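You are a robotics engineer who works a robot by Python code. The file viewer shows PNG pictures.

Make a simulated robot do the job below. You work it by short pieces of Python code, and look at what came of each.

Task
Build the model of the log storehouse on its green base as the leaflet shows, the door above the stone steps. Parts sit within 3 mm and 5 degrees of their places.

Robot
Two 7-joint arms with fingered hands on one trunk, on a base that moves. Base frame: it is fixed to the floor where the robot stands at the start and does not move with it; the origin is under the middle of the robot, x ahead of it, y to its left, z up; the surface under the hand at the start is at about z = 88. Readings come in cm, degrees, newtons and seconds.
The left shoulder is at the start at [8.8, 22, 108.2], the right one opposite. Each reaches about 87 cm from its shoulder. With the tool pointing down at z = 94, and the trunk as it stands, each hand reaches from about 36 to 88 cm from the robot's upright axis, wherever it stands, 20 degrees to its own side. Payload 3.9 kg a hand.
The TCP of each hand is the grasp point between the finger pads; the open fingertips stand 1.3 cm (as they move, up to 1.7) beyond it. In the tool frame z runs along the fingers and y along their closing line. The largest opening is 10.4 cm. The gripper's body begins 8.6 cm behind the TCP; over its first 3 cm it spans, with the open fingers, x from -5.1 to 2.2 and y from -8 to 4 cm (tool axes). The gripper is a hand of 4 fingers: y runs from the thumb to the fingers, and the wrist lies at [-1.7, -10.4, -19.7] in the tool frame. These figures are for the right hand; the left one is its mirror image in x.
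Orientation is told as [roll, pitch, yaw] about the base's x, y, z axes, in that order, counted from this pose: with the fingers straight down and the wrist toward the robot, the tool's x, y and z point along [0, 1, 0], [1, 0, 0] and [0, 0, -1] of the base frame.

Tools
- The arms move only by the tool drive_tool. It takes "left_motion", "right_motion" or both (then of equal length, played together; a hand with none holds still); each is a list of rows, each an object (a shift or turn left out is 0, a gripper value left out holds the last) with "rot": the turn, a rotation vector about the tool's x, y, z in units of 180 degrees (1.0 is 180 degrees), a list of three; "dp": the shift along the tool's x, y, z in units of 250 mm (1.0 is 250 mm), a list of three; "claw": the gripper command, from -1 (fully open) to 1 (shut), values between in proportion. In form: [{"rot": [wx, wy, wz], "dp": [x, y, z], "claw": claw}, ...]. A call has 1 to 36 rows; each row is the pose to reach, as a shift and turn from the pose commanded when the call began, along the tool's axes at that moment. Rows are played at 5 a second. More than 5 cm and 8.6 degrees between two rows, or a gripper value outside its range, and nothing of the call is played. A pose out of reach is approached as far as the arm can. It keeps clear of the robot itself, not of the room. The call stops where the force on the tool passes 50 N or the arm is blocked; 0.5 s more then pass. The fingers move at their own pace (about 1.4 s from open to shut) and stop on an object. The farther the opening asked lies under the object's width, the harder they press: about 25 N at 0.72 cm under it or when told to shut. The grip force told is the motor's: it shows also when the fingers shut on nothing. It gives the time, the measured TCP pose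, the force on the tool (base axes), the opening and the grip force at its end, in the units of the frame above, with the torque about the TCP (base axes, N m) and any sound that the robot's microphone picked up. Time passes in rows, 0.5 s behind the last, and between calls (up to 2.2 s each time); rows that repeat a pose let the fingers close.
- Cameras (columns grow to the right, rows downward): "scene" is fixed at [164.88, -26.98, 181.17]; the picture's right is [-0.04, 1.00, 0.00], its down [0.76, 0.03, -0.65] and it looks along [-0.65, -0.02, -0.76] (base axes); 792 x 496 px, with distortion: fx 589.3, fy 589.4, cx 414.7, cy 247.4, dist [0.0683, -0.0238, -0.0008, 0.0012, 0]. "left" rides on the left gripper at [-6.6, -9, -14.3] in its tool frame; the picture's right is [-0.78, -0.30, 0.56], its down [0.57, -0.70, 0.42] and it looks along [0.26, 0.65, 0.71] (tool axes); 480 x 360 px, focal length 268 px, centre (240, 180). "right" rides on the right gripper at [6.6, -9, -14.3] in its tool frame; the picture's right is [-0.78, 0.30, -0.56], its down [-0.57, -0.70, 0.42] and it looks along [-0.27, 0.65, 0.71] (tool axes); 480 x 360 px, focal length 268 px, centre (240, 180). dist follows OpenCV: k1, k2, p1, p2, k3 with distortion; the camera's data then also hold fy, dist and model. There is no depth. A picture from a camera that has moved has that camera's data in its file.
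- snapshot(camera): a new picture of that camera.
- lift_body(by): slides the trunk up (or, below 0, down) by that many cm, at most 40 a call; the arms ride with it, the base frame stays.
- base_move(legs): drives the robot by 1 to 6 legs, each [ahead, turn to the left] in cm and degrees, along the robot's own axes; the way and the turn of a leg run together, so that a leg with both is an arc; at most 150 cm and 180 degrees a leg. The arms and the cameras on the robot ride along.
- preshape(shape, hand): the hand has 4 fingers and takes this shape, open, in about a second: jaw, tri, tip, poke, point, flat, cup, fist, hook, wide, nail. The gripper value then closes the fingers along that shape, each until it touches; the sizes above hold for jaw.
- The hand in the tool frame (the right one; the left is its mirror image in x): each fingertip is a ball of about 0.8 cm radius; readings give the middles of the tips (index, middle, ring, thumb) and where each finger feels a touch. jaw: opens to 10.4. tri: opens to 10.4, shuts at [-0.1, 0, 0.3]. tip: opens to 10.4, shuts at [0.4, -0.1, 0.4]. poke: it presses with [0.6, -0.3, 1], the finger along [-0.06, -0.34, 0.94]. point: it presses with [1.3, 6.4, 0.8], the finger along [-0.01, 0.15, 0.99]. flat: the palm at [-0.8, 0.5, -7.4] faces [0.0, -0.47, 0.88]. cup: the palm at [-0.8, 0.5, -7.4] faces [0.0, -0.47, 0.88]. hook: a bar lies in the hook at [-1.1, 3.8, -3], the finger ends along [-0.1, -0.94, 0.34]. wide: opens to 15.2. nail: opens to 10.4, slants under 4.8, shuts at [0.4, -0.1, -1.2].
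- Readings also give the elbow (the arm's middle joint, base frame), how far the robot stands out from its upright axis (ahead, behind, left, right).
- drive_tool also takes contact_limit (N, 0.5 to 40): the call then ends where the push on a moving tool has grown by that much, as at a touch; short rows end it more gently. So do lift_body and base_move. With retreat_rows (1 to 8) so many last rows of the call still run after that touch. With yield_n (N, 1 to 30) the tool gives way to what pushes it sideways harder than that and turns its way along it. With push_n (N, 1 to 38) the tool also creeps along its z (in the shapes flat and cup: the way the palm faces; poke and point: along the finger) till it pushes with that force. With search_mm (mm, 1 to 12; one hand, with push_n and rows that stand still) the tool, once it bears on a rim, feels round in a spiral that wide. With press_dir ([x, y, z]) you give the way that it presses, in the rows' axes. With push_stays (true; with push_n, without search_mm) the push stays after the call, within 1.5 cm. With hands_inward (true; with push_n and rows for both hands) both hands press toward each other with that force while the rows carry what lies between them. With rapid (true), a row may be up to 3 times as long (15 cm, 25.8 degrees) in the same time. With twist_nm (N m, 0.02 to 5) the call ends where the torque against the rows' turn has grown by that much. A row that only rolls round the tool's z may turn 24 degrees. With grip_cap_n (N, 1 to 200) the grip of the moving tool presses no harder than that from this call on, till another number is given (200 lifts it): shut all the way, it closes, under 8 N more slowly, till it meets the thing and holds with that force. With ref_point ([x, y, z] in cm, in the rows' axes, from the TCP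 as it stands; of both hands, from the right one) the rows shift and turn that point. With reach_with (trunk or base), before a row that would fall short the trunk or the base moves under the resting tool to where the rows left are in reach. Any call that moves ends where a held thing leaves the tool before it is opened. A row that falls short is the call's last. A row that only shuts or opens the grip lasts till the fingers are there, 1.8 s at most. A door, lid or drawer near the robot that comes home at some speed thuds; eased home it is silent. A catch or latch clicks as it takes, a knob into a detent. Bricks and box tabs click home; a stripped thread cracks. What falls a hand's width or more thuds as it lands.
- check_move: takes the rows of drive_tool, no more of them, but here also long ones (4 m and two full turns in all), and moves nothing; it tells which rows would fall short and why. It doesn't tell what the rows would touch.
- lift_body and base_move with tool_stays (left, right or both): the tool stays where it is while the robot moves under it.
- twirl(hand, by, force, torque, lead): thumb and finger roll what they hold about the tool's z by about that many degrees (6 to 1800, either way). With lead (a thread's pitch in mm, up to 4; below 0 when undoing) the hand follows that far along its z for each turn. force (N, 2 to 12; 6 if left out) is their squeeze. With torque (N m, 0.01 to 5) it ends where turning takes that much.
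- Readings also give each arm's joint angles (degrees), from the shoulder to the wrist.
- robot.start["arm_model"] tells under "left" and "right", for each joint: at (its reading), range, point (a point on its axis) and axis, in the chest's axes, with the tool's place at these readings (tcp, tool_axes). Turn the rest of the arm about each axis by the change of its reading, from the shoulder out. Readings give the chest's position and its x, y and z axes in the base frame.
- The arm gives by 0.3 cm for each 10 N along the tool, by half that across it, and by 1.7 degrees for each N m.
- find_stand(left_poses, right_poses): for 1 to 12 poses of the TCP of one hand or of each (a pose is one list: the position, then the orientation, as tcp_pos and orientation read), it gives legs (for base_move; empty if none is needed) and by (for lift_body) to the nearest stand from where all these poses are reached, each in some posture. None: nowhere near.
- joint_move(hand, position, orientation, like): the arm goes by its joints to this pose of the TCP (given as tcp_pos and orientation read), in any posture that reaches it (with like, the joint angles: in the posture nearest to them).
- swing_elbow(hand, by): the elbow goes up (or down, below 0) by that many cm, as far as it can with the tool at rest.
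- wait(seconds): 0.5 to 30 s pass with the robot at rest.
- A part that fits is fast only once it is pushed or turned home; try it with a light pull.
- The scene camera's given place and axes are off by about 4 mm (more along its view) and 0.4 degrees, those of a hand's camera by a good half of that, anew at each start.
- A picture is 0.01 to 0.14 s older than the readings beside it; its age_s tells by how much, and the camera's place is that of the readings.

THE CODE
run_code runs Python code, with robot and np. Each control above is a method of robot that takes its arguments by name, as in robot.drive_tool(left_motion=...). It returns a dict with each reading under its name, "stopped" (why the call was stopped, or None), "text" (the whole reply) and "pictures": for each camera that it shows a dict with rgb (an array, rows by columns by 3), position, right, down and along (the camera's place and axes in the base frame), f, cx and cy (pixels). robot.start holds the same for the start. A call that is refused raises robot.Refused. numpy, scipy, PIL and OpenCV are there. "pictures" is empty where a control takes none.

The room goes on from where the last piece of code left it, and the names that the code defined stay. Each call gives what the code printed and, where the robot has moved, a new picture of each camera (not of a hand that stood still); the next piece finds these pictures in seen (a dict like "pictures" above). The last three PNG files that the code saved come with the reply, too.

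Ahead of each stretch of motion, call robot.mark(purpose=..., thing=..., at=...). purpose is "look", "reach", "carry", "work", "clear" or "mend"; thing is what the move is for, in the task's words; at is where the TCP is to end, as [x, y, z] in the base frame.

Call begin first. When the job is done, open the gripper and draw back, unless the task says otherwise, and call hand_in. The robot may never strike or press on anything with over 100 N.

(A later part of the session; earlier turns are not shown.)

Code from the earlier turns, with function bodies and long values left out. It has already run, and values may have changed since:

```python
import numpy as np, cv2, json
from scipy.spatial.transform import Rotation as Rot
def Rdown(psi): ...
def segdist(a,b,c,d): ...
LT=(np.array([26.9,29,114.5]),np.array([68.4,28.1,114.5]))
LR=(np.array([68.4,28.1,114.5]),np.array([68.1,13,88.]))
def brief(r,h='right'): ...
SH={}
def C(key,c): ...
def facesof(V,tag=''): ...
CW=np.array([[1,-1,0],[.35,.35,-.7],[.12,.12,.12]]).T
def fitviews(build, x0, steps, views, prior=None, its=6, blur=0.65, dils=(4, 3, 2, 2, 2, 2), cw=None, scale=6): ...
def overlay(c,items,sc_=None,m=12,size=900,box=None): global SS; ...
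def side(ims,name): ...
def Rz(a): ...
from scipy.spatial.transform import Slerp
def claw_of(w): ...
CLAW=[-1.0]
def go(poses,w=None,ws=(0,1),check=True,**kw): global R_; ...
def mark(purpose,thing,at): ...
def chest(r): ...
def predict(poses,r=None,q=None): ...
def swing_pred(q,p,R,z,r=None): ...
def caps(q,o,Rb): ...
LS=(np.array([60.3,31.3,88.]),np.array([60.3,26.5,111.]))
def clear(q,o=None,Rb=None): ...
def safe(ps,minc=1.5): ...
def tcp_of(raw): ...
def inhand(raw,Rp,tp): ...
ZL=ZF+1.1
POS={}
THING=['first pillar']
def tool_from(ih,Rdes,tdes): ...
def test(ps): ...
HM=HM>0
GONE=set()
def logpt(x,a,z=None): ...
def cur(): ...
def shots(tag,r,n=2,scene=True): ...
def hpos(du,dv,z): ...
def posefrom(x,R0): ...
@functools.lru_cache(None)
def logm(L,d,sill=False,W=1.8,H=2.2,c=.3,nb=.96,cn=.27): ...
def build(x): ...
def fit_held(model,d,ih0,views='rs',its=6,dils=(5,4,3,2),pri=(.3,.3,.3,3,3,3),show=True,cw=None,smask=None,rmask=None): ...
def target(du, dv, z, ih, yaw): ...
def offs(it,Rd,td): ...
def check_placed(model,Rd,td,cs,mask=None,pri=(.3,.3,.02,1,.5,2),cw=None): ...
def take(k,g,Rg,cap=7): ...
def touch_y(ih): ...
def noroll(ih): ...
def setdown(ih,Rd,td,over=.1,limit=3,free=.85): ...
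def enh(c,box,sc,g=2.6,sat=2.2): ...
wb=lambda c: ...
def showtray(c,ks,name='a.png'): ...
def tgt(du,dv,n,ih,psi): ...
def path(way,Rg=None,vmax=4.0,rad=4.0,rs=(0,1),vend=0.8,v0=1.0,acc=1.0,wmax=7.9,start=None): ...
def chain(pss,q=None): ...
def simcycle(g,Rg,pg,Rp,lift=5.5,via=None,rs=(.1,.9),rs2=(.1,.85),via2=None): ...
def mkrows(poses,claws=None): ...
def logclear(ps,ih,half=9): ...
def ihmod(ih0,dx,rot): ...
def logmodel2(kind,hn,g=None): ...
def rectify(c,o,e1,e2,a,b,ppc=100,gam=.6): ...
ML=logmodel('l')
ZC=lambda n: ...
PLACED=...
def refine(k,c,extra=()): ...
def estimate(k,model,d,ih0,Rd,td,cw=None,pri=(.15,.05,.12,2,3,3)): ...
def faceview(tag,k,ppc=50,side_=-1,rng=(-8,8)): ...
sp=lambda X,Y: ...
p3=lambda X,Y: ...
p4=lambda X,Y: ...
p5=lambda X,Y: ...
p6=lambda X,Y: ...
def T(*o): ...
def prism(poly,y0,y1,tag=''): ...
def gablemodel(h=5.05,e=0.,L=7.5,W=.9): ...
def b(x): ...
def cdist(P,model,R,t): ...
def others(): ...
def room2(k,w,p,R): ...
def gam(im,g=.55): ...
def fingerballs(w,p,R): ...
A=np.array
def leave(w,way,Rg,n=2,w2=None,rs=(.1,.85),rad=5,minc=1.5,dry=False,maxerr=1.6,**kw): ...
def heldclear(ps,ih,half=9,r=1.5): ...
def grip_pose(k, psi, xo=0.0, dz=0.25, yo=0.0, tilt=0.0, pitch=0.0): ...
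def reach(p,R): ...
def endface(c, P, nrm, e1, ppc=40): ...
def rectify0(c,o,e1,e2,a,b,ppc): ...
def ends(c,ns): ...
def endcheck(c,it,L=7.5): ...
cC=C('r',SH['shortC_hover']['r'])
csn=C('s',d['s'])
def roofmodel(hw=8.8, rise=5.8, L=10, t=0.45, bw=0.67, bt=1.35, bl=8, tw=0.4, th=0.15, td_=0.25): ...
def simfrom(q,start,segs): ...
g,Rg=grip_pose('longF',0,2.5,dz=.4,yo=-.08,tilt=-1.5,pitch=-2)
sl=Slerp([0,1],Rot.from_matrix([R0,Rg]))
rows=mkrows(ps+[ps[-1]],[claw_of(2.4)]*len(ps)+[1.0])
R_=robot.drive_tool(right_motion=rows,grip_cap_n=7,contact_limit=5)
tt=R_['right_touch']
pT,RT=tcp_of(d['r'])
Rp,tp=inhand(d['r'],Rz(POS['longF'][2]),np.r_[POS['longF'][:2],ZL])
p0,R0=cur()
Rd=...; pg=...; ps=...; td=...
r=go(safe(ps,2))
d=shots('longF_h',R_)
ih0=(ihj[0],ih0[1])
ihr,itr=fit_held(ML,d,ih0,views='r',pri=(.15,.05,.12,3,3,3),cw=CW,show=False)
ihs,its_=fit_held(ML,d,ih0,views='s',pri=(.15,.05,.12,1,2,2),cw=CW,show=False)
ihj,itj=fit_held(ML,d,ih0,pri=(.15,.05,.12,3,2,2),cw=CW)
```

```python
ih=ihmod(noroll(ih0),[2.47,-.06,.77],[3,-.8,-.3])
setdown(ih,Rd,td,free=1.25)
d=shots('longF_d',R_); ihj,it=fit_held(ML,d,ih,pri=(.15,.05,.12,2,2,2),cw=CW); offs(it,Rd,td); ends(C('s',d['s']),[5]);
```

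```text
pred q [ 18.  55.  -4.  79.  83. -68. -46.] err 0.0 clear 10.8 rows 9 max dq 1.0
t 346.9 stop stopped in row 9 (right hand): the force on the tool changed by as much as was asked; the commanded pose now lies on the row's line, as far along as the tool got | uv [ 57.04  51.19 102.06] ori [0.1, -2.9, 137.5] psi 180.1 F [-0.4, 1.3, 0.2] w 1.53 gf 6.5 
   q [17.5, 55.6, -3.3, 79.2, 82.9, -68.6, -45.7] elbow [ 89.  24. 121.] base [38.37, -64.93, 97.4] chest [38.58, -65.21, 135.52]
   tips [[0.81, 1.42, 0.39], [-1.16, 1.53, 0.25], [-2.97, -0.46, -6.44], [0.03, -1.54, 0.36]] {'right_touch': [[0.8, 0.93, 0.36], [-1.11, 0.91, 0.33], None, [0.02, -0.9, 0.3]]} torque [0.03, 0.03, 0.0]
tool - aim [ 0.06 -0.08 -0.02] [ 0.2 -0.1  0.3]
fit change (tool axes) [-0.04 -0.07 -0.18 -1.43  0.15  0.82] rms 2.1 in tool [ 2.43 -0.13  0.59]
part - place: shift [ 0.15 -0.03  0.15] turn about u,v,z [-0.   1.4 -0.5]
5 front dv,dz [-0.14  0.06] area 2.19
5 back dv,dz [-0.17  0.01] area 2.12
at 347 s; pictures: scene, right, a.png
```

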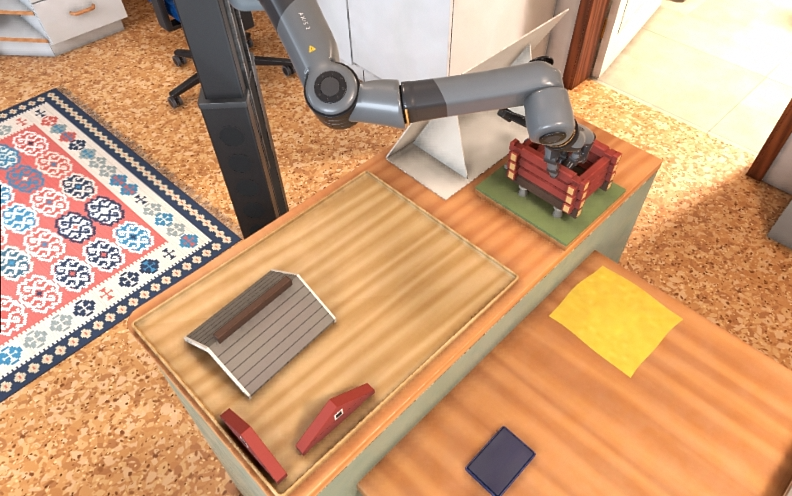

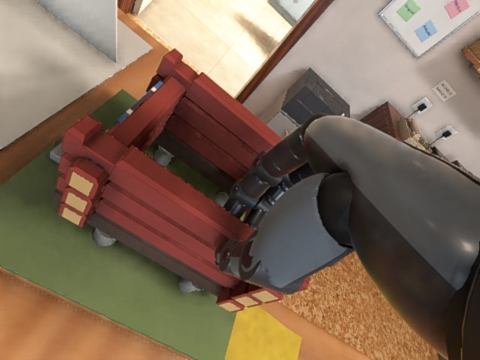

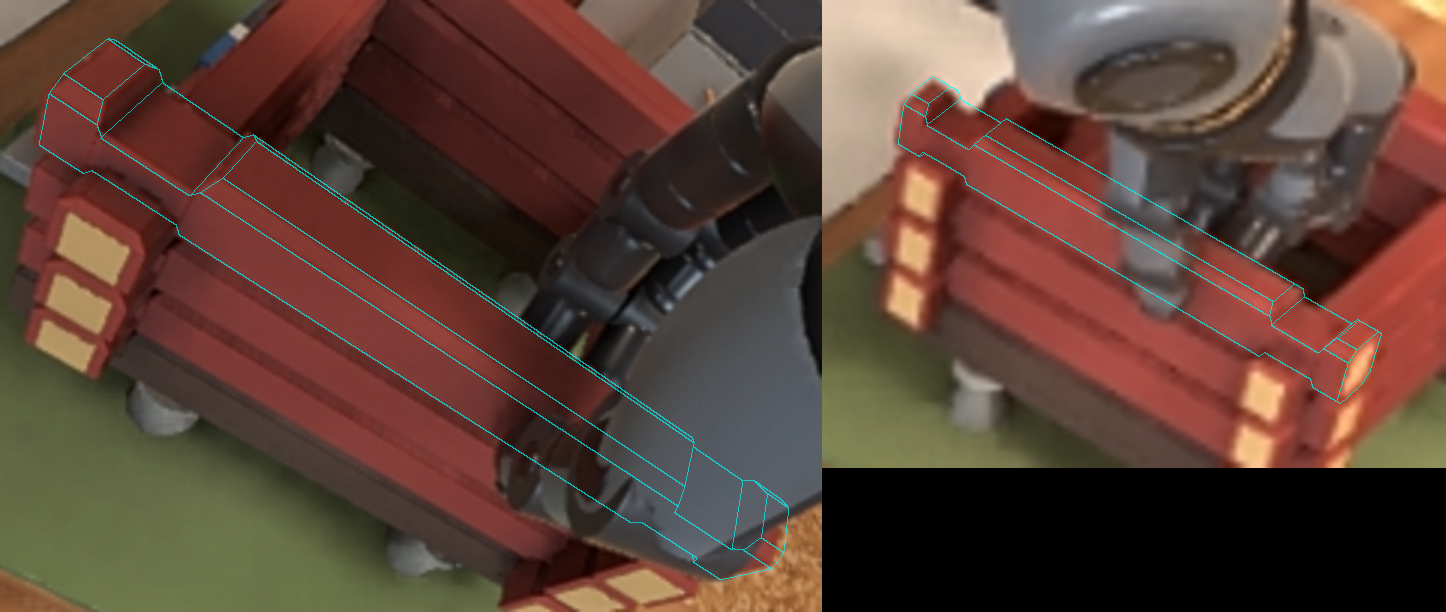

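```python
PLACED.append((ML,Rd,np.r_[td[:2]+[.08,-.06],ZC(6)]))
RA=Rz(POS['gA'][2]); side([rectify(cC,np.r_[POS['gA'][:2],ZL]-RA[:,1]*.9,RA[:,0],[0,0,1],(-8,4),(-2,6),ppc=70),rectify(C('r',SH['longE_hover']['r']),np.r_[POS['gB'][:2],ZL]-[.9,0,0],[0,1,0],[0,0,1],(-4,8),(-2,6),ppc=70)],'a.png')
gA_,RgA=grip_pose('gA',90,0,dz=1.4,yo=-.05); gB_,RgB=grip_pose('gB',0,0,dz=1.4,yo=-.05); zP=ZC(7)+1.4+.36
print(room2('gA',2.8,gA_,RgA),room2('gB',2.8,gB_,RgB))
st=cur(); q=np.array(R_['right_joint angles'])
for nm,psi,dv in(('A front',90,-7),('A front',270,-7),('A back',90,7)):
    print(nm,psi); q2,st2=simfrom(q,st,[([st[0]+[0,0,4],A([80,52,106.]),gA_+[-6,0,10],gA_+[0,0,8],gA_],RgA,(.05,.85)),([gA_+[0,0,9],A([100,50,104.]),A([75,49+dv,108.5]),hpos(3,dv,zP+4),hpos(0,dv,zP+2),hpos(0,dv,zP)],Rdown(psi),(.1,.85))])
    if psi==90:
        print(' then B'); simfrom(q2,st2,[([st2[0]+[0,0,6],A([80,50,109.]),gB_+[-8,0,11],gB_+[0,0,9],gB_],RgB,(.05,.85)),([gB_+[0,0,9],A([105,50,105.]),A([75,49-dv,108.5]),hpos(3,-dv,zP+4),hpos(0,-dv,zP+2),hpos(0,-dv,zP)],Rdown(90),(.1,.85))])
```

```text
{} {}
A front 90
  seg 21 err 0.0 clear 11.3 elbow z 122 [-18.  58.  38.  38.  73. -43. -26.] dq 11 |j6| 43
  seg 23 err 0.0 clear 0.4 elbow z 118 [ 18.  49. -27. 108.  15. -94.  83.] dq 12 |j6| 43
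 then B
  seg 27 err 2.0 clear 0.9 elbow z 124 [ -3.  71. -49.  18.  91. -48.  89.] dq 44 |j6| 46
  seg 26 err 22.0 clear 11.4 elbow z 149 [-63. 144.  29.  82.  78. -31. 109.] dq 17 |j6| 22
A front 270
  seg 21 err 0.0 clear 11.3 elbow z 122 [-18.  58.  38.  38.  73. -43. -26.] dq 11 |j6| 43
  seg 31 err 0.4 clear 8.4 elbow z 128 [  53.   50.  -38.   56.   99. -110. -115.] dq 12 |j6| 43
A back 90
  seg 21 err 0.0 clear 11.3 elbow z 122 [-18.  58.  38.  38.  73. -43. -26.] dq 11 |j6| 43
  seg 23 err 0.0 clear 2.0 elbow z 120 [ 31.  48. -25.  79.  21. -79.  69.] dq 12 |j6| 43
 then B
  seg 26 err 2.1 clear 2.4 elbow z 123 [ -1.  69. -48.  14.  90. -48.  86.] dq 50 |j6| 47
  seg 26 err 8.8 clear 5.2 elbow z 149 [-63. 144.  34. 109.  59. -49. 130.] dq 17 |j6| 20
at 347 s; pictures: a.png
```

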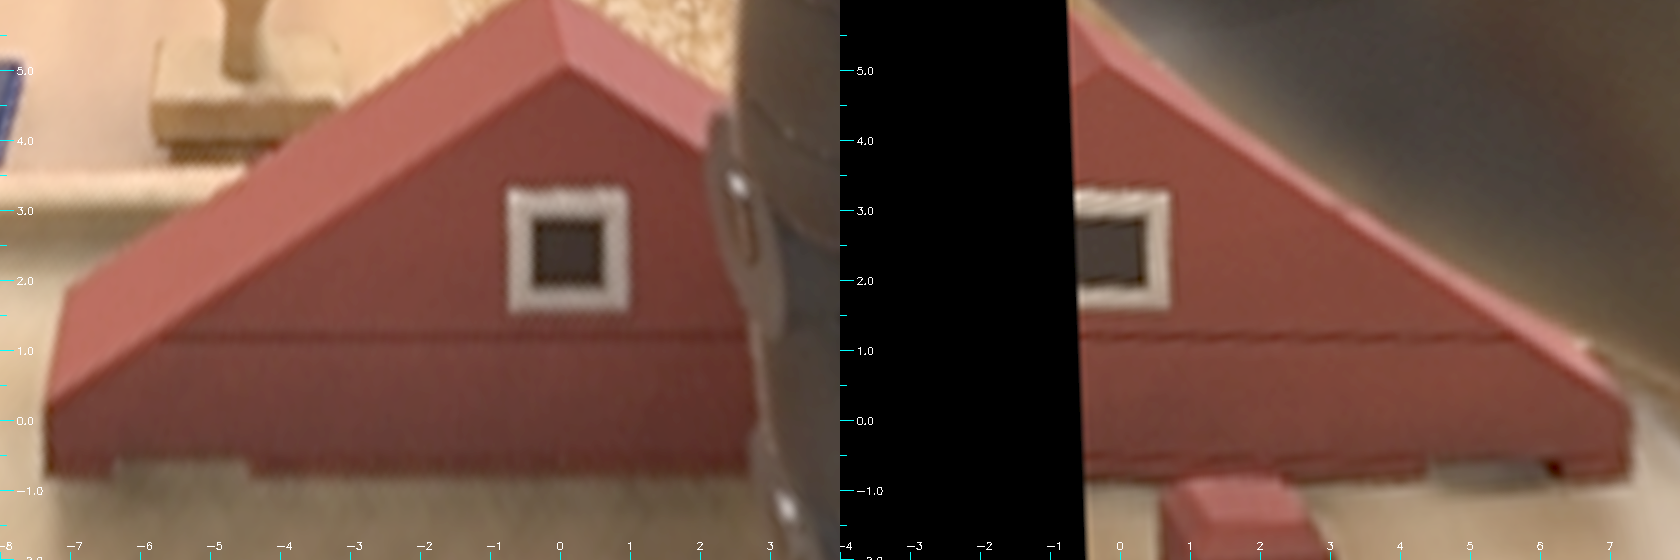

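```python
def gablemodel(h=5.1,e=0.2,L=7.45,W=.89,c=.32):
    blk=lambda a0,a1,b0,b1:facesof([(a,s*W,z) for s in(1,-1) for a,z in((a0,-.58),(a1,-.58),(a0+(b0-a0)*.45,-1.18+c),(a1+(b1-a1)*.45,-1.18+c))]+[(a,s*(W-c),-1.18) for s in(1,-1) for a in(b0,b1)])
    return [prism([(-L,-.58),(L,-.58),(L,e),(0,h),(-L,e)],-W,W),blk(-L,-6.4,-L,-6.7),blk(6.4,L,6.7,L),blk(-4.6,4.6,-4.3,4.3)]
MG=gablemodel()
def gplace(k,g,Rg,dv,psi):
    ih=(Rg.T@Rz(POS[k][2]),Rg.T@(np.r_[POS[k][:2],ZL]-g)); Rd,td=tgt(0,dv,7,ih,psi); return tool_from(ih,Rd,td)
def swingsim(q,st,ez):
    return swing_pred(q,*st,ez)[0]
for pitch in(12,-12):
    g_,R1=grip_pose('gB',0,0,dz=2.4,yo=-.05,pitch=pitch); print(pitch,(R1@[-1.7,-10.4,-19.7]).round(1))
for dz,pitch in((2.5,0),(2.5,10)):
    gA_,RgA=grip_pose('gA',90,0,dz=dz,yo=-.05,pitch=pitch); gB_,RgB=grip_pose('gB',0,0,dz=2.5,yo=-.05,pitch=12,tilt=3)
    pA,RA_=gplace('gA',gA_,RgA,7,90); pB,RB_=gplace('gB',gB_,RgB,-7,90); print('--- A back, pitch',pitch)
    q2,st2=simfrom(q,st,[([st[0]+[0,0,4],A([80,52,106.]),gA_+[-6,0,10],gA_+[0,0,8],gA_],RgA,(.05,.85)),([gA_+[0,0,9],A([100,54,105.]),A([75,56,109.5]),pA+[3,0,4],pA+[0,0,2],pA],RA_,(.1,.85))])
    print(' then B'); q3,st3=simfrom(q2,st2,[([st2[0]+[0,0,5.5],A([80,54,109.]),gB_+[-8,0,11],gB_+[0,0,8],gB_],RgB,(.3,.85)),([gB_+[0,0,9],A([105,46,105.]),pB+[24,0,5]],RB_,(.1,.6))])
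    for ez in(None,124,128,132):
        simfrom(q3 if ez is None else swingsim(q3,st3,ez),st3,[([pB+[3,0,4],pB+[0,0,2],pB],RB_,(0,1))])
```

```text
12 [-10.3  -5.9  18.9]
-12 [-10.4   2.3  19.6]
--- A back, pitch 0
  seg 21 err 0.0 clear 11.3 elbow z 122 [-20.  57.  39.  42.  72. -43. -23.] dq 11 |j6| 43
  seg 23 err 0.0 clear 3.0 elbow z 121 [ 32.  50. -26.  80.  23. -79.  69.] dq 10 |j6| 43
 then B
  seg 27 err 0.0 clear 3.4 elbow z 120 [-21.  52.  34.  40.  17. -53.  97.] dq 10 |j6| 53
  seg 23 err 0.0 clear 9.6 elbow z 124 [-43.  55.  27. 136.  30. -67.  72.] dq 12 |j6| 42
  seg 10 err 0.0 clear 1.1 elbow z 121 [ 12.  60. -28. 116.  17. -81.  97.] dq 11 |j6| 67
  seg 10 err 0.0 clear 1.1 elbow z 121 [ 12.  59. -27. 116.  17. -81.  96.] dq 10 |j6| 68
  seg 10 err 0.0 clear 1.0 elbow z 124 [ 16.  67. -35. 117.  21. -78. 103.] dq 14 |j6| 63
  seg 10 err 0.0 clear 1.0 elbow z 127 [ 20.  72. -40. 117.  24. -76. 107.] dq 26 |j6| 58
--- A back, pitch 10
  seg 21 err 1.8 clear 11.3 elbow z 124 [-17.  62.  39.  29.  90. -50. -36.] dq 16 |j6| 50
  seg 23 err 132.7 clear 12.7 elbow z 137 [ 97.  -0. 130.  70. -84. -34.  -6.] dq 173 |j6| 23
 then B
  seg 27 err 0.0 clear 13.4 elbow z 122 [ 19.  57. 144.  23. -98. -35.  69.] dq 15 |j6| 28
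  seg 23 err 0.0 clear 9.6 elbow z 151 [119.  19. 132. 123. -53. -53. -82.] dq 22 |j6| 30
  seg 10 err 1.3 clear 2.6 elbow z 142 [115. -19. 144. 103. -61. -28. -28.] dq 14 |j6| 28
  seg 10 err 4.0 clear 2.6 elbow z 141 [114. -20. 143. 103. -61. -29. -27.] dq 14 |j6| 29
  seg 10 err 1.9 clear 2.6 elbow z 141 [114. -20. 143. 103. -61. -29. -27.] dq 11 |j6| 29
  seg 10 err 0.7 clear 2.6 elbow z 141 [114. -20. 143. 103. -61. -29. -27.] dq 9 |j6| 29
at 347 s; pictures: none, as the robot has not moved
```

```python
o_,Rb_=chest(R_)
def capclear(q): return [round(float(min(segdist(a,b,*L) for L in(LT,LR,LS))-r),1) for a,b,r in caps(q,o_,Rb_)]
gA_,RgA=grip_pose('gA',90,0,dz=2.5,yo=-.05); pA,RA_=gplace('gA',gA_,RgA,7,90)
q2,st2=simfrom(q,st,[([st[0]+[0,0,4],A([80,52,106.]),gA_+[-6,0,10],gA_+[0,0,8],gA_],RgA,(.05,.85)),([gA_+[0,0,9],A([100,54,105.]),A([75,56,109.5]),pA+[3,0,4],pA+[0,0,2],pA],RA_,(.1,.85))]); print(capclear(q2))
for dz,pitch in((2.5,12),(3.0,14)):
    gB_,RgB=grip_pose('gB',0,0,dz=dz,yo=-.05,pitch=pitch); pB,RB_=gplace('gB',gB_,RgB,-7,90)
    q3,st3=simfrom(q2,st2,[([st2[0]+[0,0,5.5],A([80,54,109.]),gB_+[-8,0,11],gB_+[0,0,8],gB_],RgB,(.3,.85)),([gB_+[0,0,9],A([105,48,105.]),pB+[24,2,5]],RB_,(.1,.6))])
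    ps=path([pB+[3,0,4],pB+[0,0,2],pB],RB_,rad=5,start=st3)
    for a,(p,R) in zip(predict(ps,q=q3),ps): print(p.round(0),a[2][3].round(0),capclear(a[0]))
```

```text
seg 21 err 0.0 clear 11.3 elbow z 122 [-20.  57.  39.  42.  72. -43. -23.] dq 11 |j6| 43
  seg 23 err 0.0 clear 3.0 elbow z 121 [ 32.  50. -26.  80.  23. -79.  69.] dq 10 |j6| 43
[9.7, 3.0, 3.7, 9.6, 15.0, 16.5]
  seg 27 err 0.0 clear 3.4 elbow z 120 [-21.  53.  35.  38.  21. -53.  92.] dq 11 |j6| 53
  seg 23 err 0.0 clear 10.9 elbow z 124 [-39.  57.  28. 131.  37. -69.  68.] dq 12 |j6| 50
[ 74.  44. 110.] [106.  11. 124.] [32.6, 27.4, 10.7, 10.0, 11.2, 10.7]
[ 72.  44. 110.] [105.  12. 124.] [31.9, 25.8, 9.3, 8.6, 9.7, 10.3]
[ 68.  43. 110.] [104.  15. 124.] [30.7, 23.4, 7.7, 7.0, 8.0, 9.9]
[ 64.  43. 110.] [102.  18. 125.] [28.9, 20.5, 6.7, 6.0, 7.1, 9.6]
[ 60.  42. 110.] [ 99.  20. 125.] [26.6, 17.3, 6.4, 5.8, 6.6, 9.2]
[ 56.  42. 109.] [ 96.  22. 124.] [23.6, 13.7, 5.8, 5.5, 6.0, 8.7]
[ 53.  42. 108.] [ 93.  23. 123.] [20.7, 10.5, 4.6, 4.6, 5.3, 7.8]
[ 52.  42. 107.] [ 91.  23. 122.] [19.2, 8.7, 3.1, 2.9, 4.2, 6.2]
[ 52.  42. 105.] [ 91.  23. 121.] [19.1, 8.4, 2.1, 1.6, 3.4, 5.1]
  seg 27 err 0.0 clear 3.4 elbow z 120 [-23.  51.  38.  43.  19. -53.  94.] dq 10 |j6| 53
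  seg 23 err 0.0 clear 11.6 elbow z 124 [-40.  56.  29. 131.  38. -67.  68.] dq 11 |j6| 49
[ 74.  44. 111.] [107.  10. 124.] [32.8, 27.9, 11.3, 10.6, 11.6, 11.3]
[ 72.  44. 111.] [106.  12. 124.] [32.1, 26.3, 9.9, 9.2, 10.0, 10.8]
[ 68.  43. 111.] [104.  14. 124.] [31.0, 23.9, 8.2, 7.5, 8.3, 10.5]
[ 64.  43. 110.] [102.  17. 125.] [29.3, 21.0, 7.1, 6.4, 7.3, 10.1]
[ 60.  42. 110.] [ 99.  20. 125.] [27.1, 17.9, 6.7, 6.1, 6.8, 9.7]
[ 56.  42. 110.] [ 96.  22. 124.] [24.2, 14.4, 6.1, 5.7, 6.3, 9.3]
[ 53.  42. 109.] [ 93.  23. 123.] [21.4, 11.3, 5.0, 4.8, 5.5, 8.3]
[ 52.  42. 107.] [ 92.  23. 122.] [19.9, 9.5, 3.4, 3.1, 4.4, 6.8]
[ 52.  42. 106.] [ 92.  23. 122.] [19.8, 9.1, 2.4, 1.9, 3.6, 5.6]
at 347 s; pictures: none, as the robot has not moved
```

```python
g,Rg=grip_pose('gA',90,0,dz=2.6,yo=-.05)
THING[0]='gable'; mark('reach',THING[0],g)
way=[4.5,A([80,52,106.5]),g+[-6,0,9.5],g+[0,0,8],g+[0,0,4.5]]
leave(2.8,way+[g],Rg,rs=(.05,.8),rad=5,dry=True)
leave(2.8,way,Rg,rs=(.05,.85),rad=5,w2=3.2)
d=shots('gA_hover',R_); c=C('r',d['r']); cs=C('s',d['s'])
x,sd,rms=fitviews(lambda x:[(MG,Rz(x[2]),np.r_[x[:2],ZL])]*2,POS['gA'],[.05,.05,.4],[(csn,None),(c,HM)],its=6,dils=(4,3,2),cw=CW); print('gA',POS['gA'].round(2),x.round(2),rms); POS['gA']=x
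side([overlay(c,[(MG,Rz(x[2]),np.r_[x[:2],ZL])],size=700),overlay(cs,PLACED[-2:],size=700)],'a.png'); ends(cs,[1,3,5]);
for it in PLACED[-2:]: check_placed(*it,cs,cw=CW)
```

```text
pred [-21.  57.  40.  43.  72. -44. -23.] err 0.0 clear 10.9 rows 24 dq 11.0 min|j6| 44.0 | every row is in reach
pred [-28.  57.  43.  53.  70. -47. -15.] err 0.0 clear 10.9 rows 22
t 352.6 stop None | uv [118.74  54.29  97.1 ] ori [-0.1, -0.1, 46.7] psi 89.3 F [0.9, 0.1, 0.6] w 3.15 gf 0.0 
   q [-26.3, 55.7, 46.1, 53.1, 67.1, -49.2, -16.9] elbow [104.  13. 122.] base [38.37, -64.93, 97.4] chest [38.61, -65.19, 135.52]
   tips [[0.88, 2.29, 0.4], [-1.16, 2.38, 0.4], [-2.98, -0.63, -5.37], [-0.05, -2.48, 0.29]] {}
gA [118.64  54.2   -0.95] [118.76  54.14   0.2 ] 2.2437077926682285
1 front dv,dz [0.01 0.05] area 2.19
1 back dv,dz [-0.03 -0.03] area 2.1
3 front dv,dz [-0.02  0.03] area 2.08
3 back dv,dz [-0.    0.06] area 2.09
5 front dv,dz [-0.15  0.07] area 2.13
5 back dv,dz [-0.17  0.02] area 2.11
placed: shift [0.15 0.12 0.01] turn [-0.3  1.7 -0.4] rms 2.0
placed: shift [-0.03 -0.06 -0.02] turn [0.1 1.4 0. ] rms 2.2
at 353 s; pictures: scene, right, a.png
```

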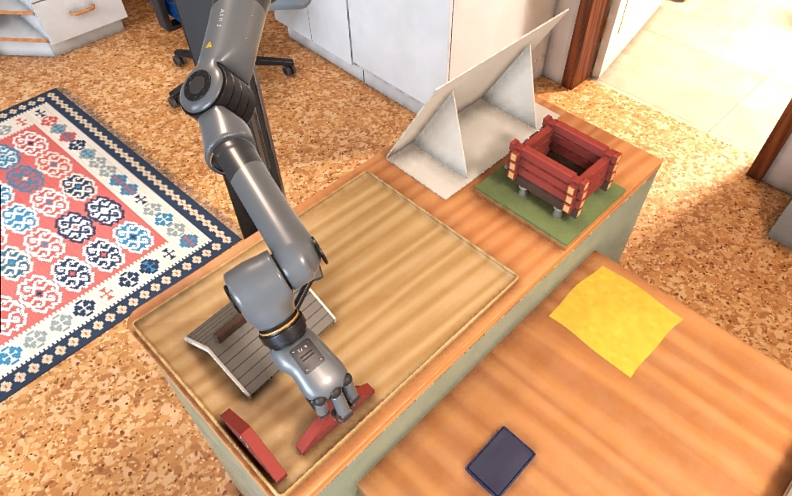

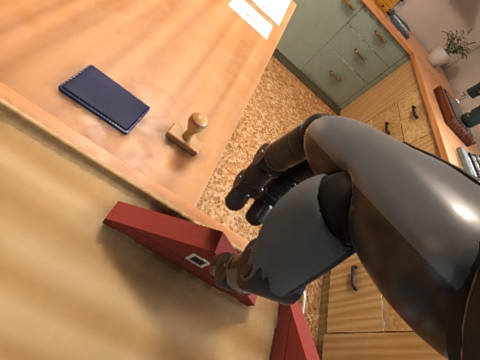

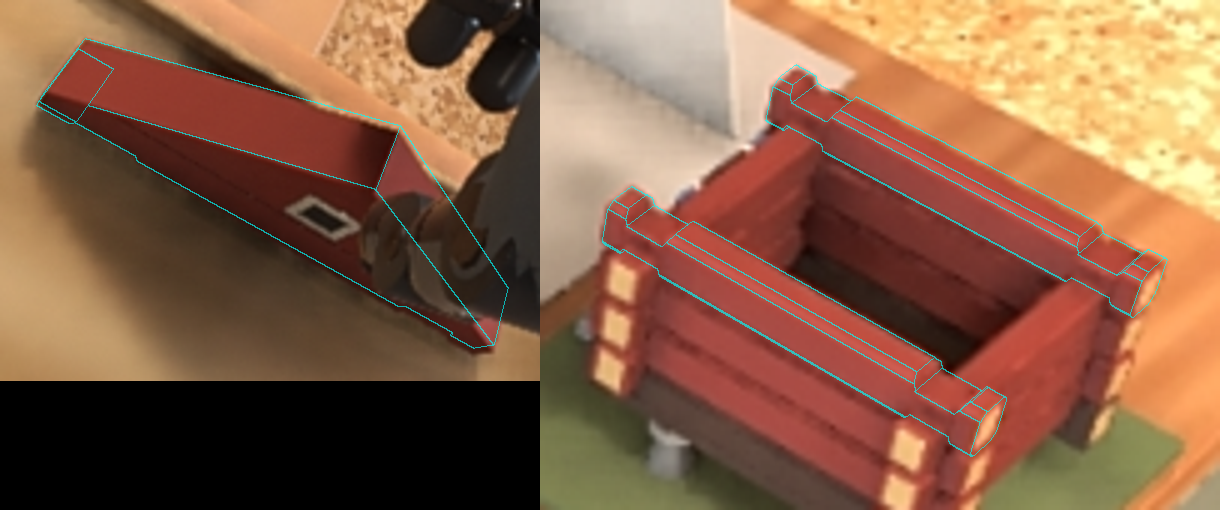

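```python
POS['gA']=np.array([118.72,54.17,-.3])
g,Rg=grip_pose('gA',90,0,dz=2.6,yo=-.05)
ih0=take('gA',g,Rg); print(ih0[1].round(2))
p0,R0=cur()
Rd,td=tgt(0,7,7,ih0,90); td=td+[0,-.04,0]; pg,Rg2=tool_from(ih0,Rd,td); print(pg,td)
ps=path([p0+[0,0,9],A([100,55,106.]),A([75,56,110.]),pg+[3,0,4],pg+[0,0,2]],Rg2,rad=6,rs=(.15,.8),v0=.5,vend=.4)
chain([ps,path([pg],Rg2,vmax=1,start=ps[-1])]); test(ps); print(np.round([p for p,R in ps],1))
```

```text
t 355.0 stop None | uv [118.55  54.18  92.64] ori [0.1, 0.0, 47.0] psi 89.6 F [-0.2, 0.1, 0.6] w 1.46 gf 7.2 
   q [-19.8, 55.7, 42.9, 43.3, 68.9, -45.4, -24.5] elbow [102.  15. 121.] base [38.37, -64.93, 97.4] chest [38.61, -65.19, 135.52]
   tips [[0.75, 1.43, 0.29], [-1.04, 1.29, 0.33], [-2.98, -0.63, -5.37], [0.01, -1.82, 0.29]] {'right_touch': [[0.77, 0.75, 0.28], [-1.08, 0.69, 0.41], None, [-0.04, -1.11, 0.39]]}
   at [118.51  54.12  92.71] aim [118.72  54.22  92.66]
[-0.21 -0.2   3.01]
[ 51.33804865  56.00241391 105.56045056] [ 51.54506238  55.80547469 102.55      ]
  seg 23 err 0.0 clear 3.0 elbow z 121 [ 33.  48. -22.  80.  21. -82.  66.] dq 9 |j6| 45
  seg 3 err 0.0 clear 2.0 elbow z 120 [ 32.  47. -23.  79.  20. -80.  67.] dq 1 |j6| 80
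pred [ 33.  48. -22.  80.  21. -82.  66.] err 0.0 clear 3.0 rows 23 dq 9.0 min|j6| 45.0 | every row is in reach
[[118.5  54.1  93.7]
 [118.5  54.1  95.5]
 [118.3  54.1  98.3]
 [116.4  54.2 101.3]
 [113.   54.4 103. ]
 [109.2  54.6 103.9]
 [105.5  54.7 104.7]
 [101.7  54.9 105.5]
 [ 98.   55.1 106.3]
 [ 94.2  55.2 106.9]
 [ 90.4  55.4 107.5]
 [ 86.6  55.5 108.1]
 [ 82.8  55.7 108.8]
 [ 79.   55.8 109.3]
 [ 75.2  55.9 109.7]
 [ 71.4  56.  109.9]
 [ 67.5  56.  109.8]
 [ 63.7  56.  109.8]
 [ 59.8  56.  109.7]
 [ 56.3  56.  109.4]
 [ 53.6  56.  108.8]
 [ 52.   56.  108. ]
 [ 51.3  56.  107.6]]
at 355 s; pictures: scene, right
```

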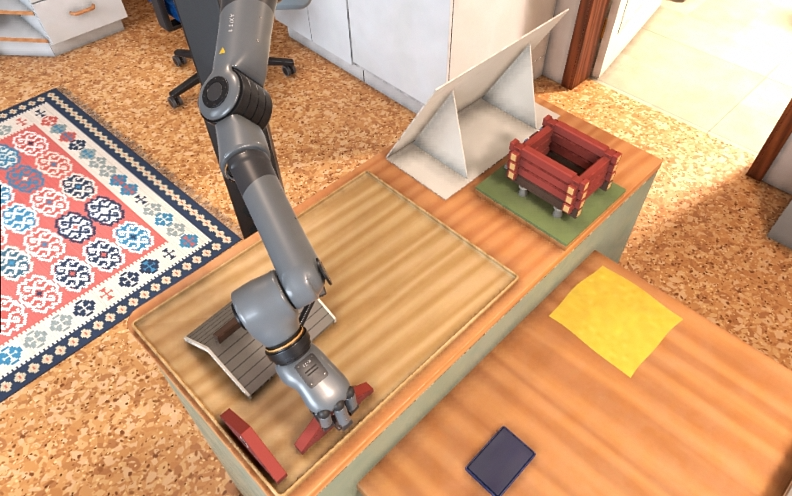

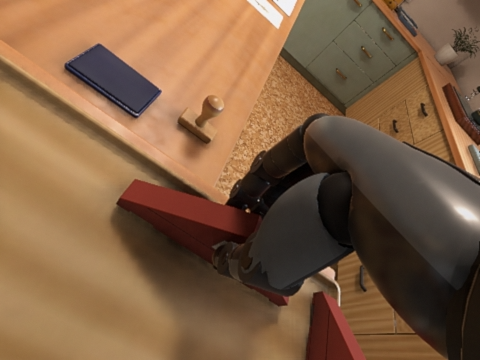

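```python
mark('carry',THING[0],pg)
r=go(safe(ps,2)); assert r['stopped'] is None; print('clear',clear(R_['right_joint angles']))
d=shots('gA_h',R_)
ihr,itr=fit_held(MG,d,ih0,views='r',pri=(.15,.1,.12,3,3,3),cw=CW,show=False); offs(itr,Rd,td)
ihs,its_=fit_held(MG,d,ih0,views='s',pri=(.15,.1,.12,2,2,2),cw=CW,show=False); offs(its_,Rd,td)
ihj,itj=fit_held(MG,d,ih0,pri=(.15,.1,.12,3,2,2),cw=CW); offs(itj,Rd,td); print(touch_y(ih0),'y at the tips',(ihj[1]+ihj[0][:,2]*2.65).round(2))
```

```text
pred q [ 33.  48. -22.  80.  21. -82.  66.] err 0.0 clear 3.0 rows 23 max dq 9.0
t 360.1 stop None | uv [ 51.41  56.29 107.48] ori [0.2, 0.0, 47.4] psi 90.0 F [0.2, -0.1, -2.1] w 1.34 gf 7.3 
   q [32.7, 47.5, -21.4, 79.8, 20.6, -82.1, 65.8] elbow [ 81.  25. 121.] base [38.37, -64.93, 97.4] chest [38.58, -65.16, 135.51]
   tips [[0.8, 1.43, 0.4], [-1.09, 1.18, 0.39], [-2.99, -0.45, -6.38], [-0.02, -1.7, 0.27]] {'right_touch': [[0.82, 0.72, 0.26], [-1.05, 0.73, 0.34], None, [-0.06, -1.08, 0.36]]} torque [-0.02, 0.03, 0.01]
clear 2.849225503350894
fit change (tool axes) [0.12 0.06 0.36 1.26 0.35 3.19] rms 1.8 in tool [-0.09 -0.13  3.37]
part - place: shift [-0.07  0.37  1.56] turn about u,v,z [-1.2  0.5 -3.2]
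fit change (tool axes) [ 0.03 -0.15 -0.03  4.84  0.8   2.4 ] rms 2.1 in tool [-0.18 -0.35  2.98]
part - place: shift [0.01 0.16 1.95] turn about u,v,z [-4.7  1.  -2.4]
fit change (tool axes) [ 0.12  0.    0.24  0.63 -1.35  4.02] rms 1.9 in tool [-0.09 -0.19  3.25]
part - place: shift [-0.08  0.31  1.68] turn about u,v,z [-0.5 -1.2 -4. ]
-0.17250000000000004 y at the tips [-0.03 -0.16  0.6 ]
at 360 s; pictures: scene, right, a.png
```

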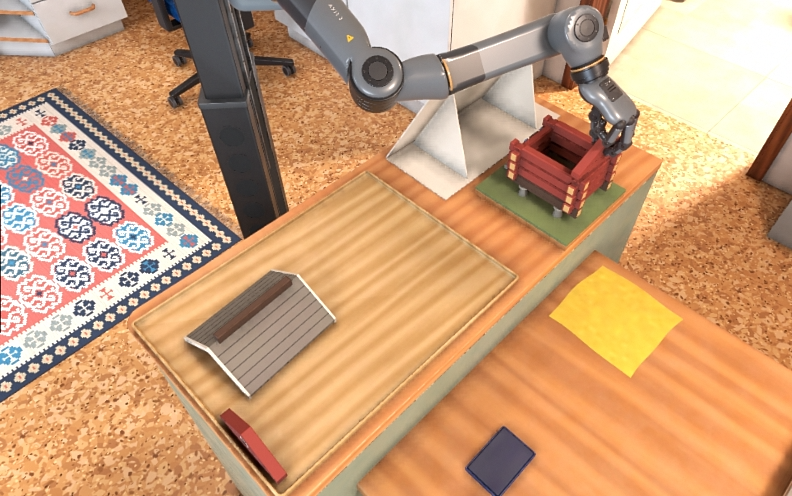

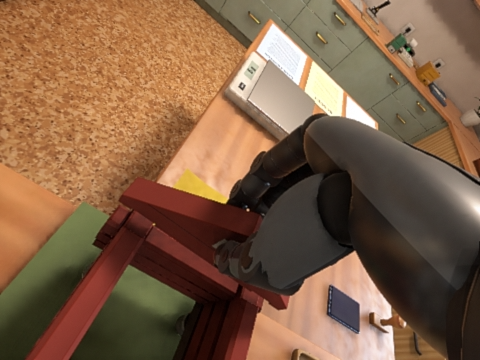

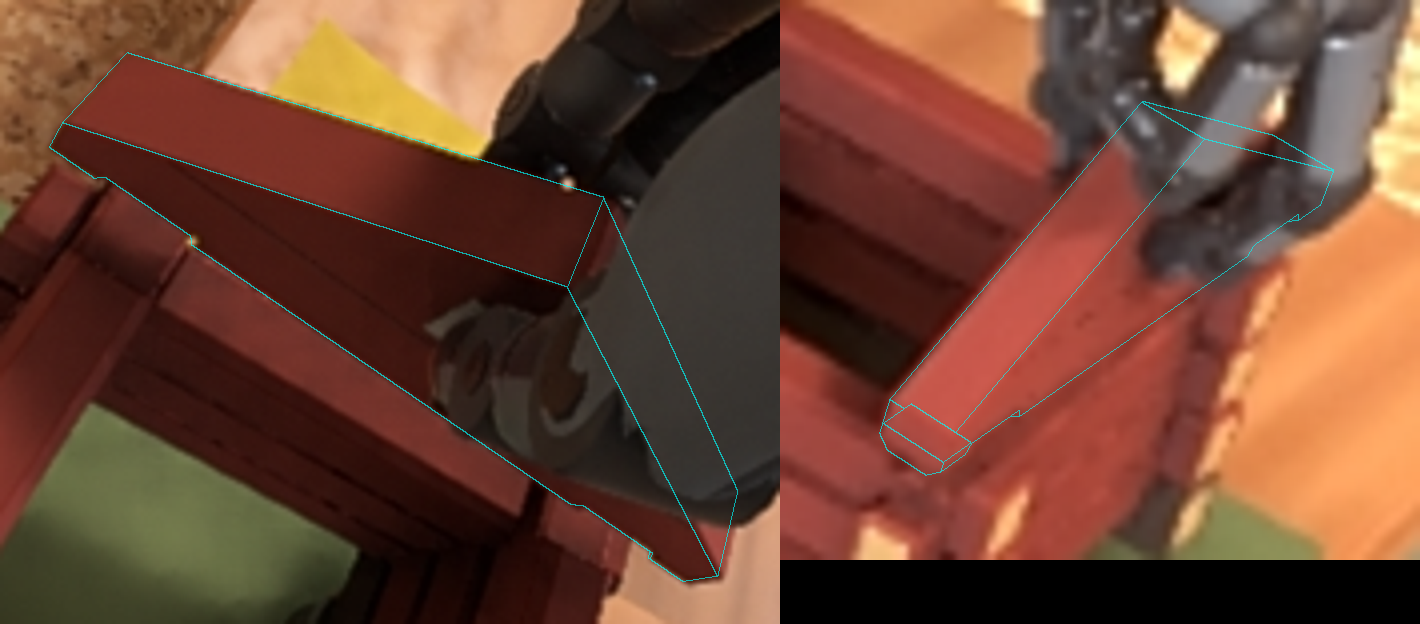

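```python
g_,_=fit_held(MG,dict(SH['gA_grip'],s=d['s']),ih0,views='r',pri=(.15,.1,.12,3,3,3),cw=CW,show=False)
ih=ihmod(ih0,[-.13,-.27,3.12],[2.0,0,3.0])
setdown(ih,Rd,td,free=1.25)
d=shots('gA_d',R_); ihj,it=fit_held(MG,d,ih,pri=(.15,.1,.12,2,2,2),cw=CW); offs(it,Rd,td); ends(C('s',d['s']),[5]);
```

```text
fit change (tool axes) [ 0.12  0.    0.08 -1.02 -0.44  0.98] rms 1.7 in tool [-0.09 -0.19  3.09]
pred q [ 30.  48. -22.  81.  19. -78.  66.] err 0.0 clear 2.0 rows 9 max dq 1.0
t 362.4 stop None | uv [ 51.42  55.86 105.62] ori [0.0, -1.7, 50.4] psi 93.0 F [0.5, -0.4, 0.0] w 1.12 gf 6.9 
   q [29.6, 47.5, -22.0, 81.4, 18.9, -78.4, 65.2] elbow [ 82.  25. 120.] base [38.37, -64.93, 97.4] chest [38.59, -65.18, 135.51]
   tips [[0.8, 1.43, 0.4], [-1.09, 1.18, 0.39], [-2.99, -0.45, -6.38], [-0.12, -1.74, 0.29]] {'right_touch': [[0.77, 0.83, 0.4], [-1.12, 0.59, 0.37], None, [-0.12, -1.1, 0.29]]} torque [0.02, 0.0, -0.03]
tool - aim [ 0.07 -0.07  0.  ] [-0.2 -0.  -0. ]
fit change (tool axes) [ 0.02  0.03  0.19 -0.72 -0.56  1.05] rms 2.0 in tool [-0.11 -0.24  3.31]
part - place: shift [ 0.05 -0.05 -0.18] turn about u,v,z [ 0.5 -0.5 -1.1]
5 front dv,dz [-0.14  0.07] area 2.14
5 back dv,dz [-0.17  0.01] area 2.09
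at 362 s; pictures: scene, right, a.png
```

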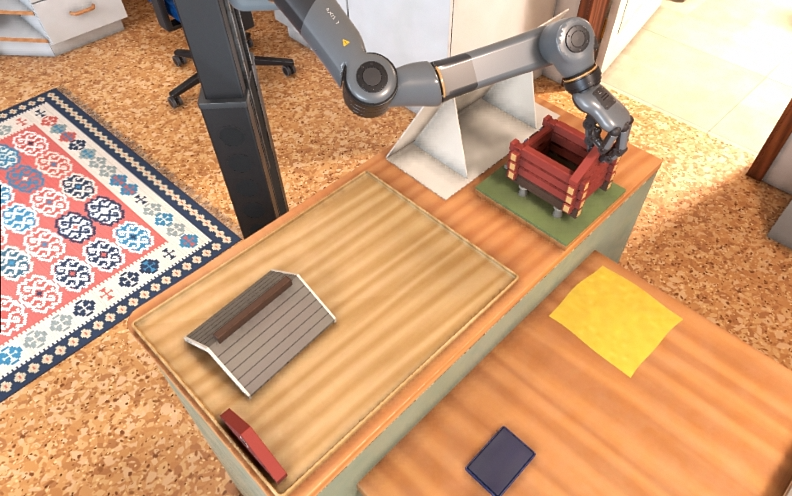

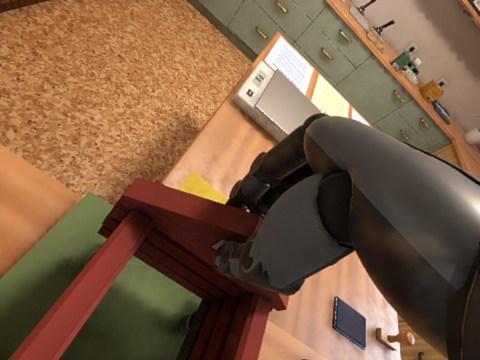

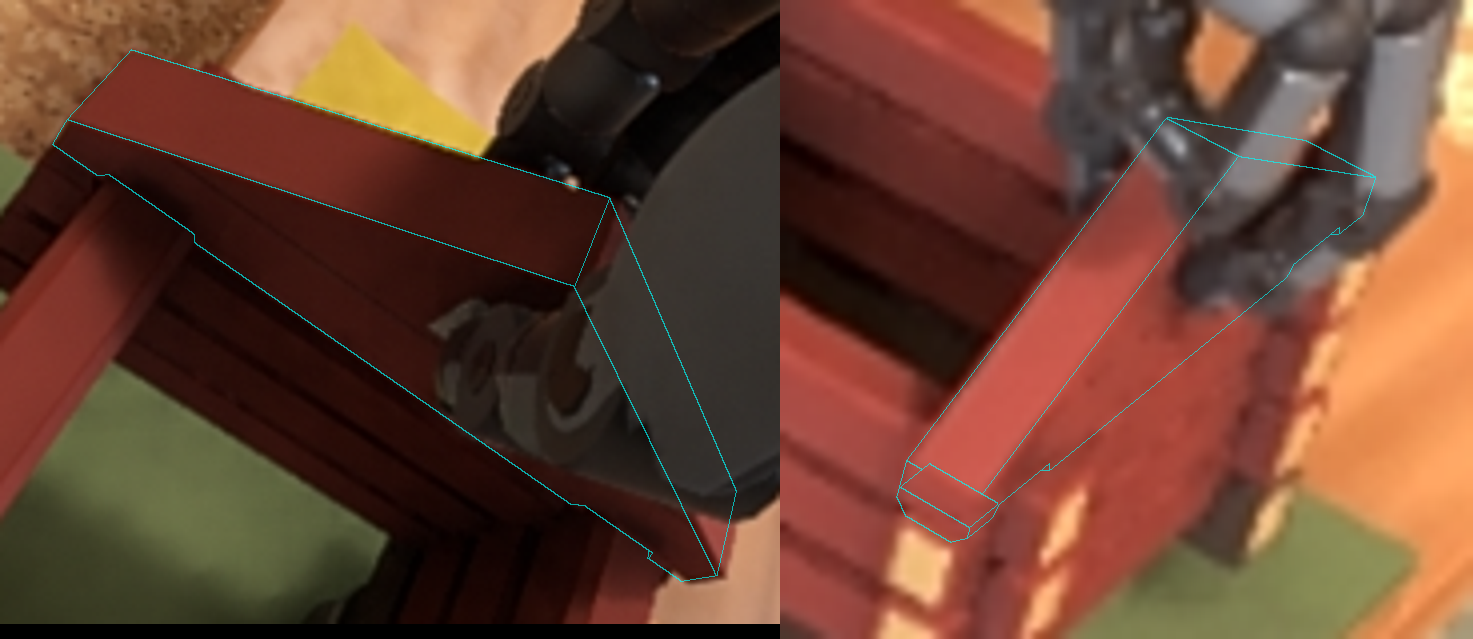

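```python
PLACED.append((MG,Rd,np.r_[td[:2],ZC(7)]))
cF=C('r',SH['longF_hover']['r']); cE=C('r',SH['longE_hover']['r']); csn=C('s',d['s'])
x,sd,rms=fitviews(lambda x:[(MG,Rz(x[2]),np.r_[x[:2],ZL])]*2,POS['gB'],[.05,.05,.4],[(csn,None),(cF,HM)],its=6,dils=(4,3,2),cw=CW); print('gB',POS['gB'].round(2),x.round(2),rms); POS['gB']=x
g,Rg=grip_pose('gB',0,0,dz=2.9,yo=-.05,pitch=13)
B_=fingerballs(3.2,g,Rg)+[(g+Rg@A([-3.3,1.6,-2.7]),1.0),(g+Rg@A([-3.2,.6,-4]),1.0)]; print([round(cdist(P,MG,Rz(x[2]),np.r_[x[:2],ZL])-r_,2) for P,r_ in B_])
way=[5.5,A([80,54,110.]),g+[-8,0,10],g+[0,0,7.5],g+[0,0,4.5]]
leave(3.0,way+[g],Rg,rs=(.3,.8),rad=5,dry=True); leave(3.0,way,Rg,rs=(.3,.85),rad=5,dry=True); leave(3.0,way,Rg,rs=(.12,.7),rad=5,dry=True)
```

```text
gB [130.62  48.12  90.58] [130.63  48.18  90.5 ] 1.6858309549510047
[np.float64(0.77), np.float64(1.31), np.float64(2.09), np.float64(0.75), np.float64(1.91), np.float64(3.12), np.float64(0.65), np.float64(1.06), np.float64(1.82), np.float64(2.88), np.float64(3.61), np.float64(1.55), np.float64(2.56), np.float64(1.31), np.float64(2.36)]
pred [-20.  51.  41.  40.  16. -54.  91.] err 0.0 clear 2.0 rows 30 dq 11.0 min|j6| 54.0 | every row is in reach
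pred [-25.  51.  46.  51.  17. -61.  89.] err 0.0 clear 2.0 rows 28 dq 9.0 min|j6| 61.0 | every row is in reach
pred [-27.  51.  44.  51.  19. -61.  91.] err 0.0 clear 2.0 rows 28 dq 9.0 min|j6| 61.0 | every row is in reach
at 362 s; pictures: scene
```

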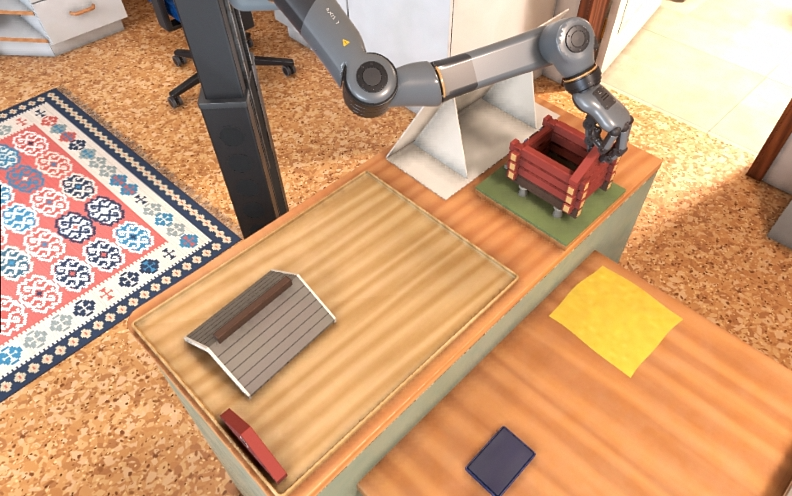

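```python
mark('reach',THING[0],g)
leave(3.0,way,Rg,rs=(.2,.8),rad=5,w2=3.2)
d=shots('gB_hover',R_); c=C('r',d['r']); cs=C('s',d['s'])
x,sd,rms=fitviews(lambda x:[(MG,Rz(x[2]),np.r_[x[:2],ZL])]*2,POS['gB'],[.05,.05,.4],[(csn,None),(c,HM)],its=6,dils=(4,3,2),cw=CW); print('gB',POS['gB'].round(2),x.round(2),rms); POS['gB']=x
it=check_placed(*PLACED[-1],cs,cw=CW,pri=(.3,.3,.05,2,.5,2))
side([overlay(c,[(MG,Rz(x[2]),np.r_[x[:2],ZL])],size=700),overlay(cs,PLACED[-1:],size=700)],'a.png')
```

```text
pred [-26.  51.  45.  51.  18. -61.  90.] err 0.0 clear 2.0 rows 28
t 369.2 stop None | uv [130.67  47.95  97.64] ori [12.9, 0.1, -42.0] psi 0.6 F [0.4, 0.3, -0.3] w 3.1 gf 0.1 
   q [-25.5, 50.0, 46.9, 51.7, 16.8, -61.9, 89.1] elbow [104.  11. 120.] base [38.37, -64.93, 97.4] chest [38.5, -65.09, 135.42]
   tips [[0.86, 2.39, 0.42], [-1.13, 2.45, 0.47], [-2.96, -0.67, -5.45], [0.0, -2.33, 0.29]] {}
gB [130.63  48.18  90.5 ] [130.57  48.1   90.63] 1.9162225487774271
placed: shift [ 0.31 -0.03  0.07] turn [-1.5  0.7 -0.3] rms 2.0
at 369 s; pictures: scene, right, a.png
```

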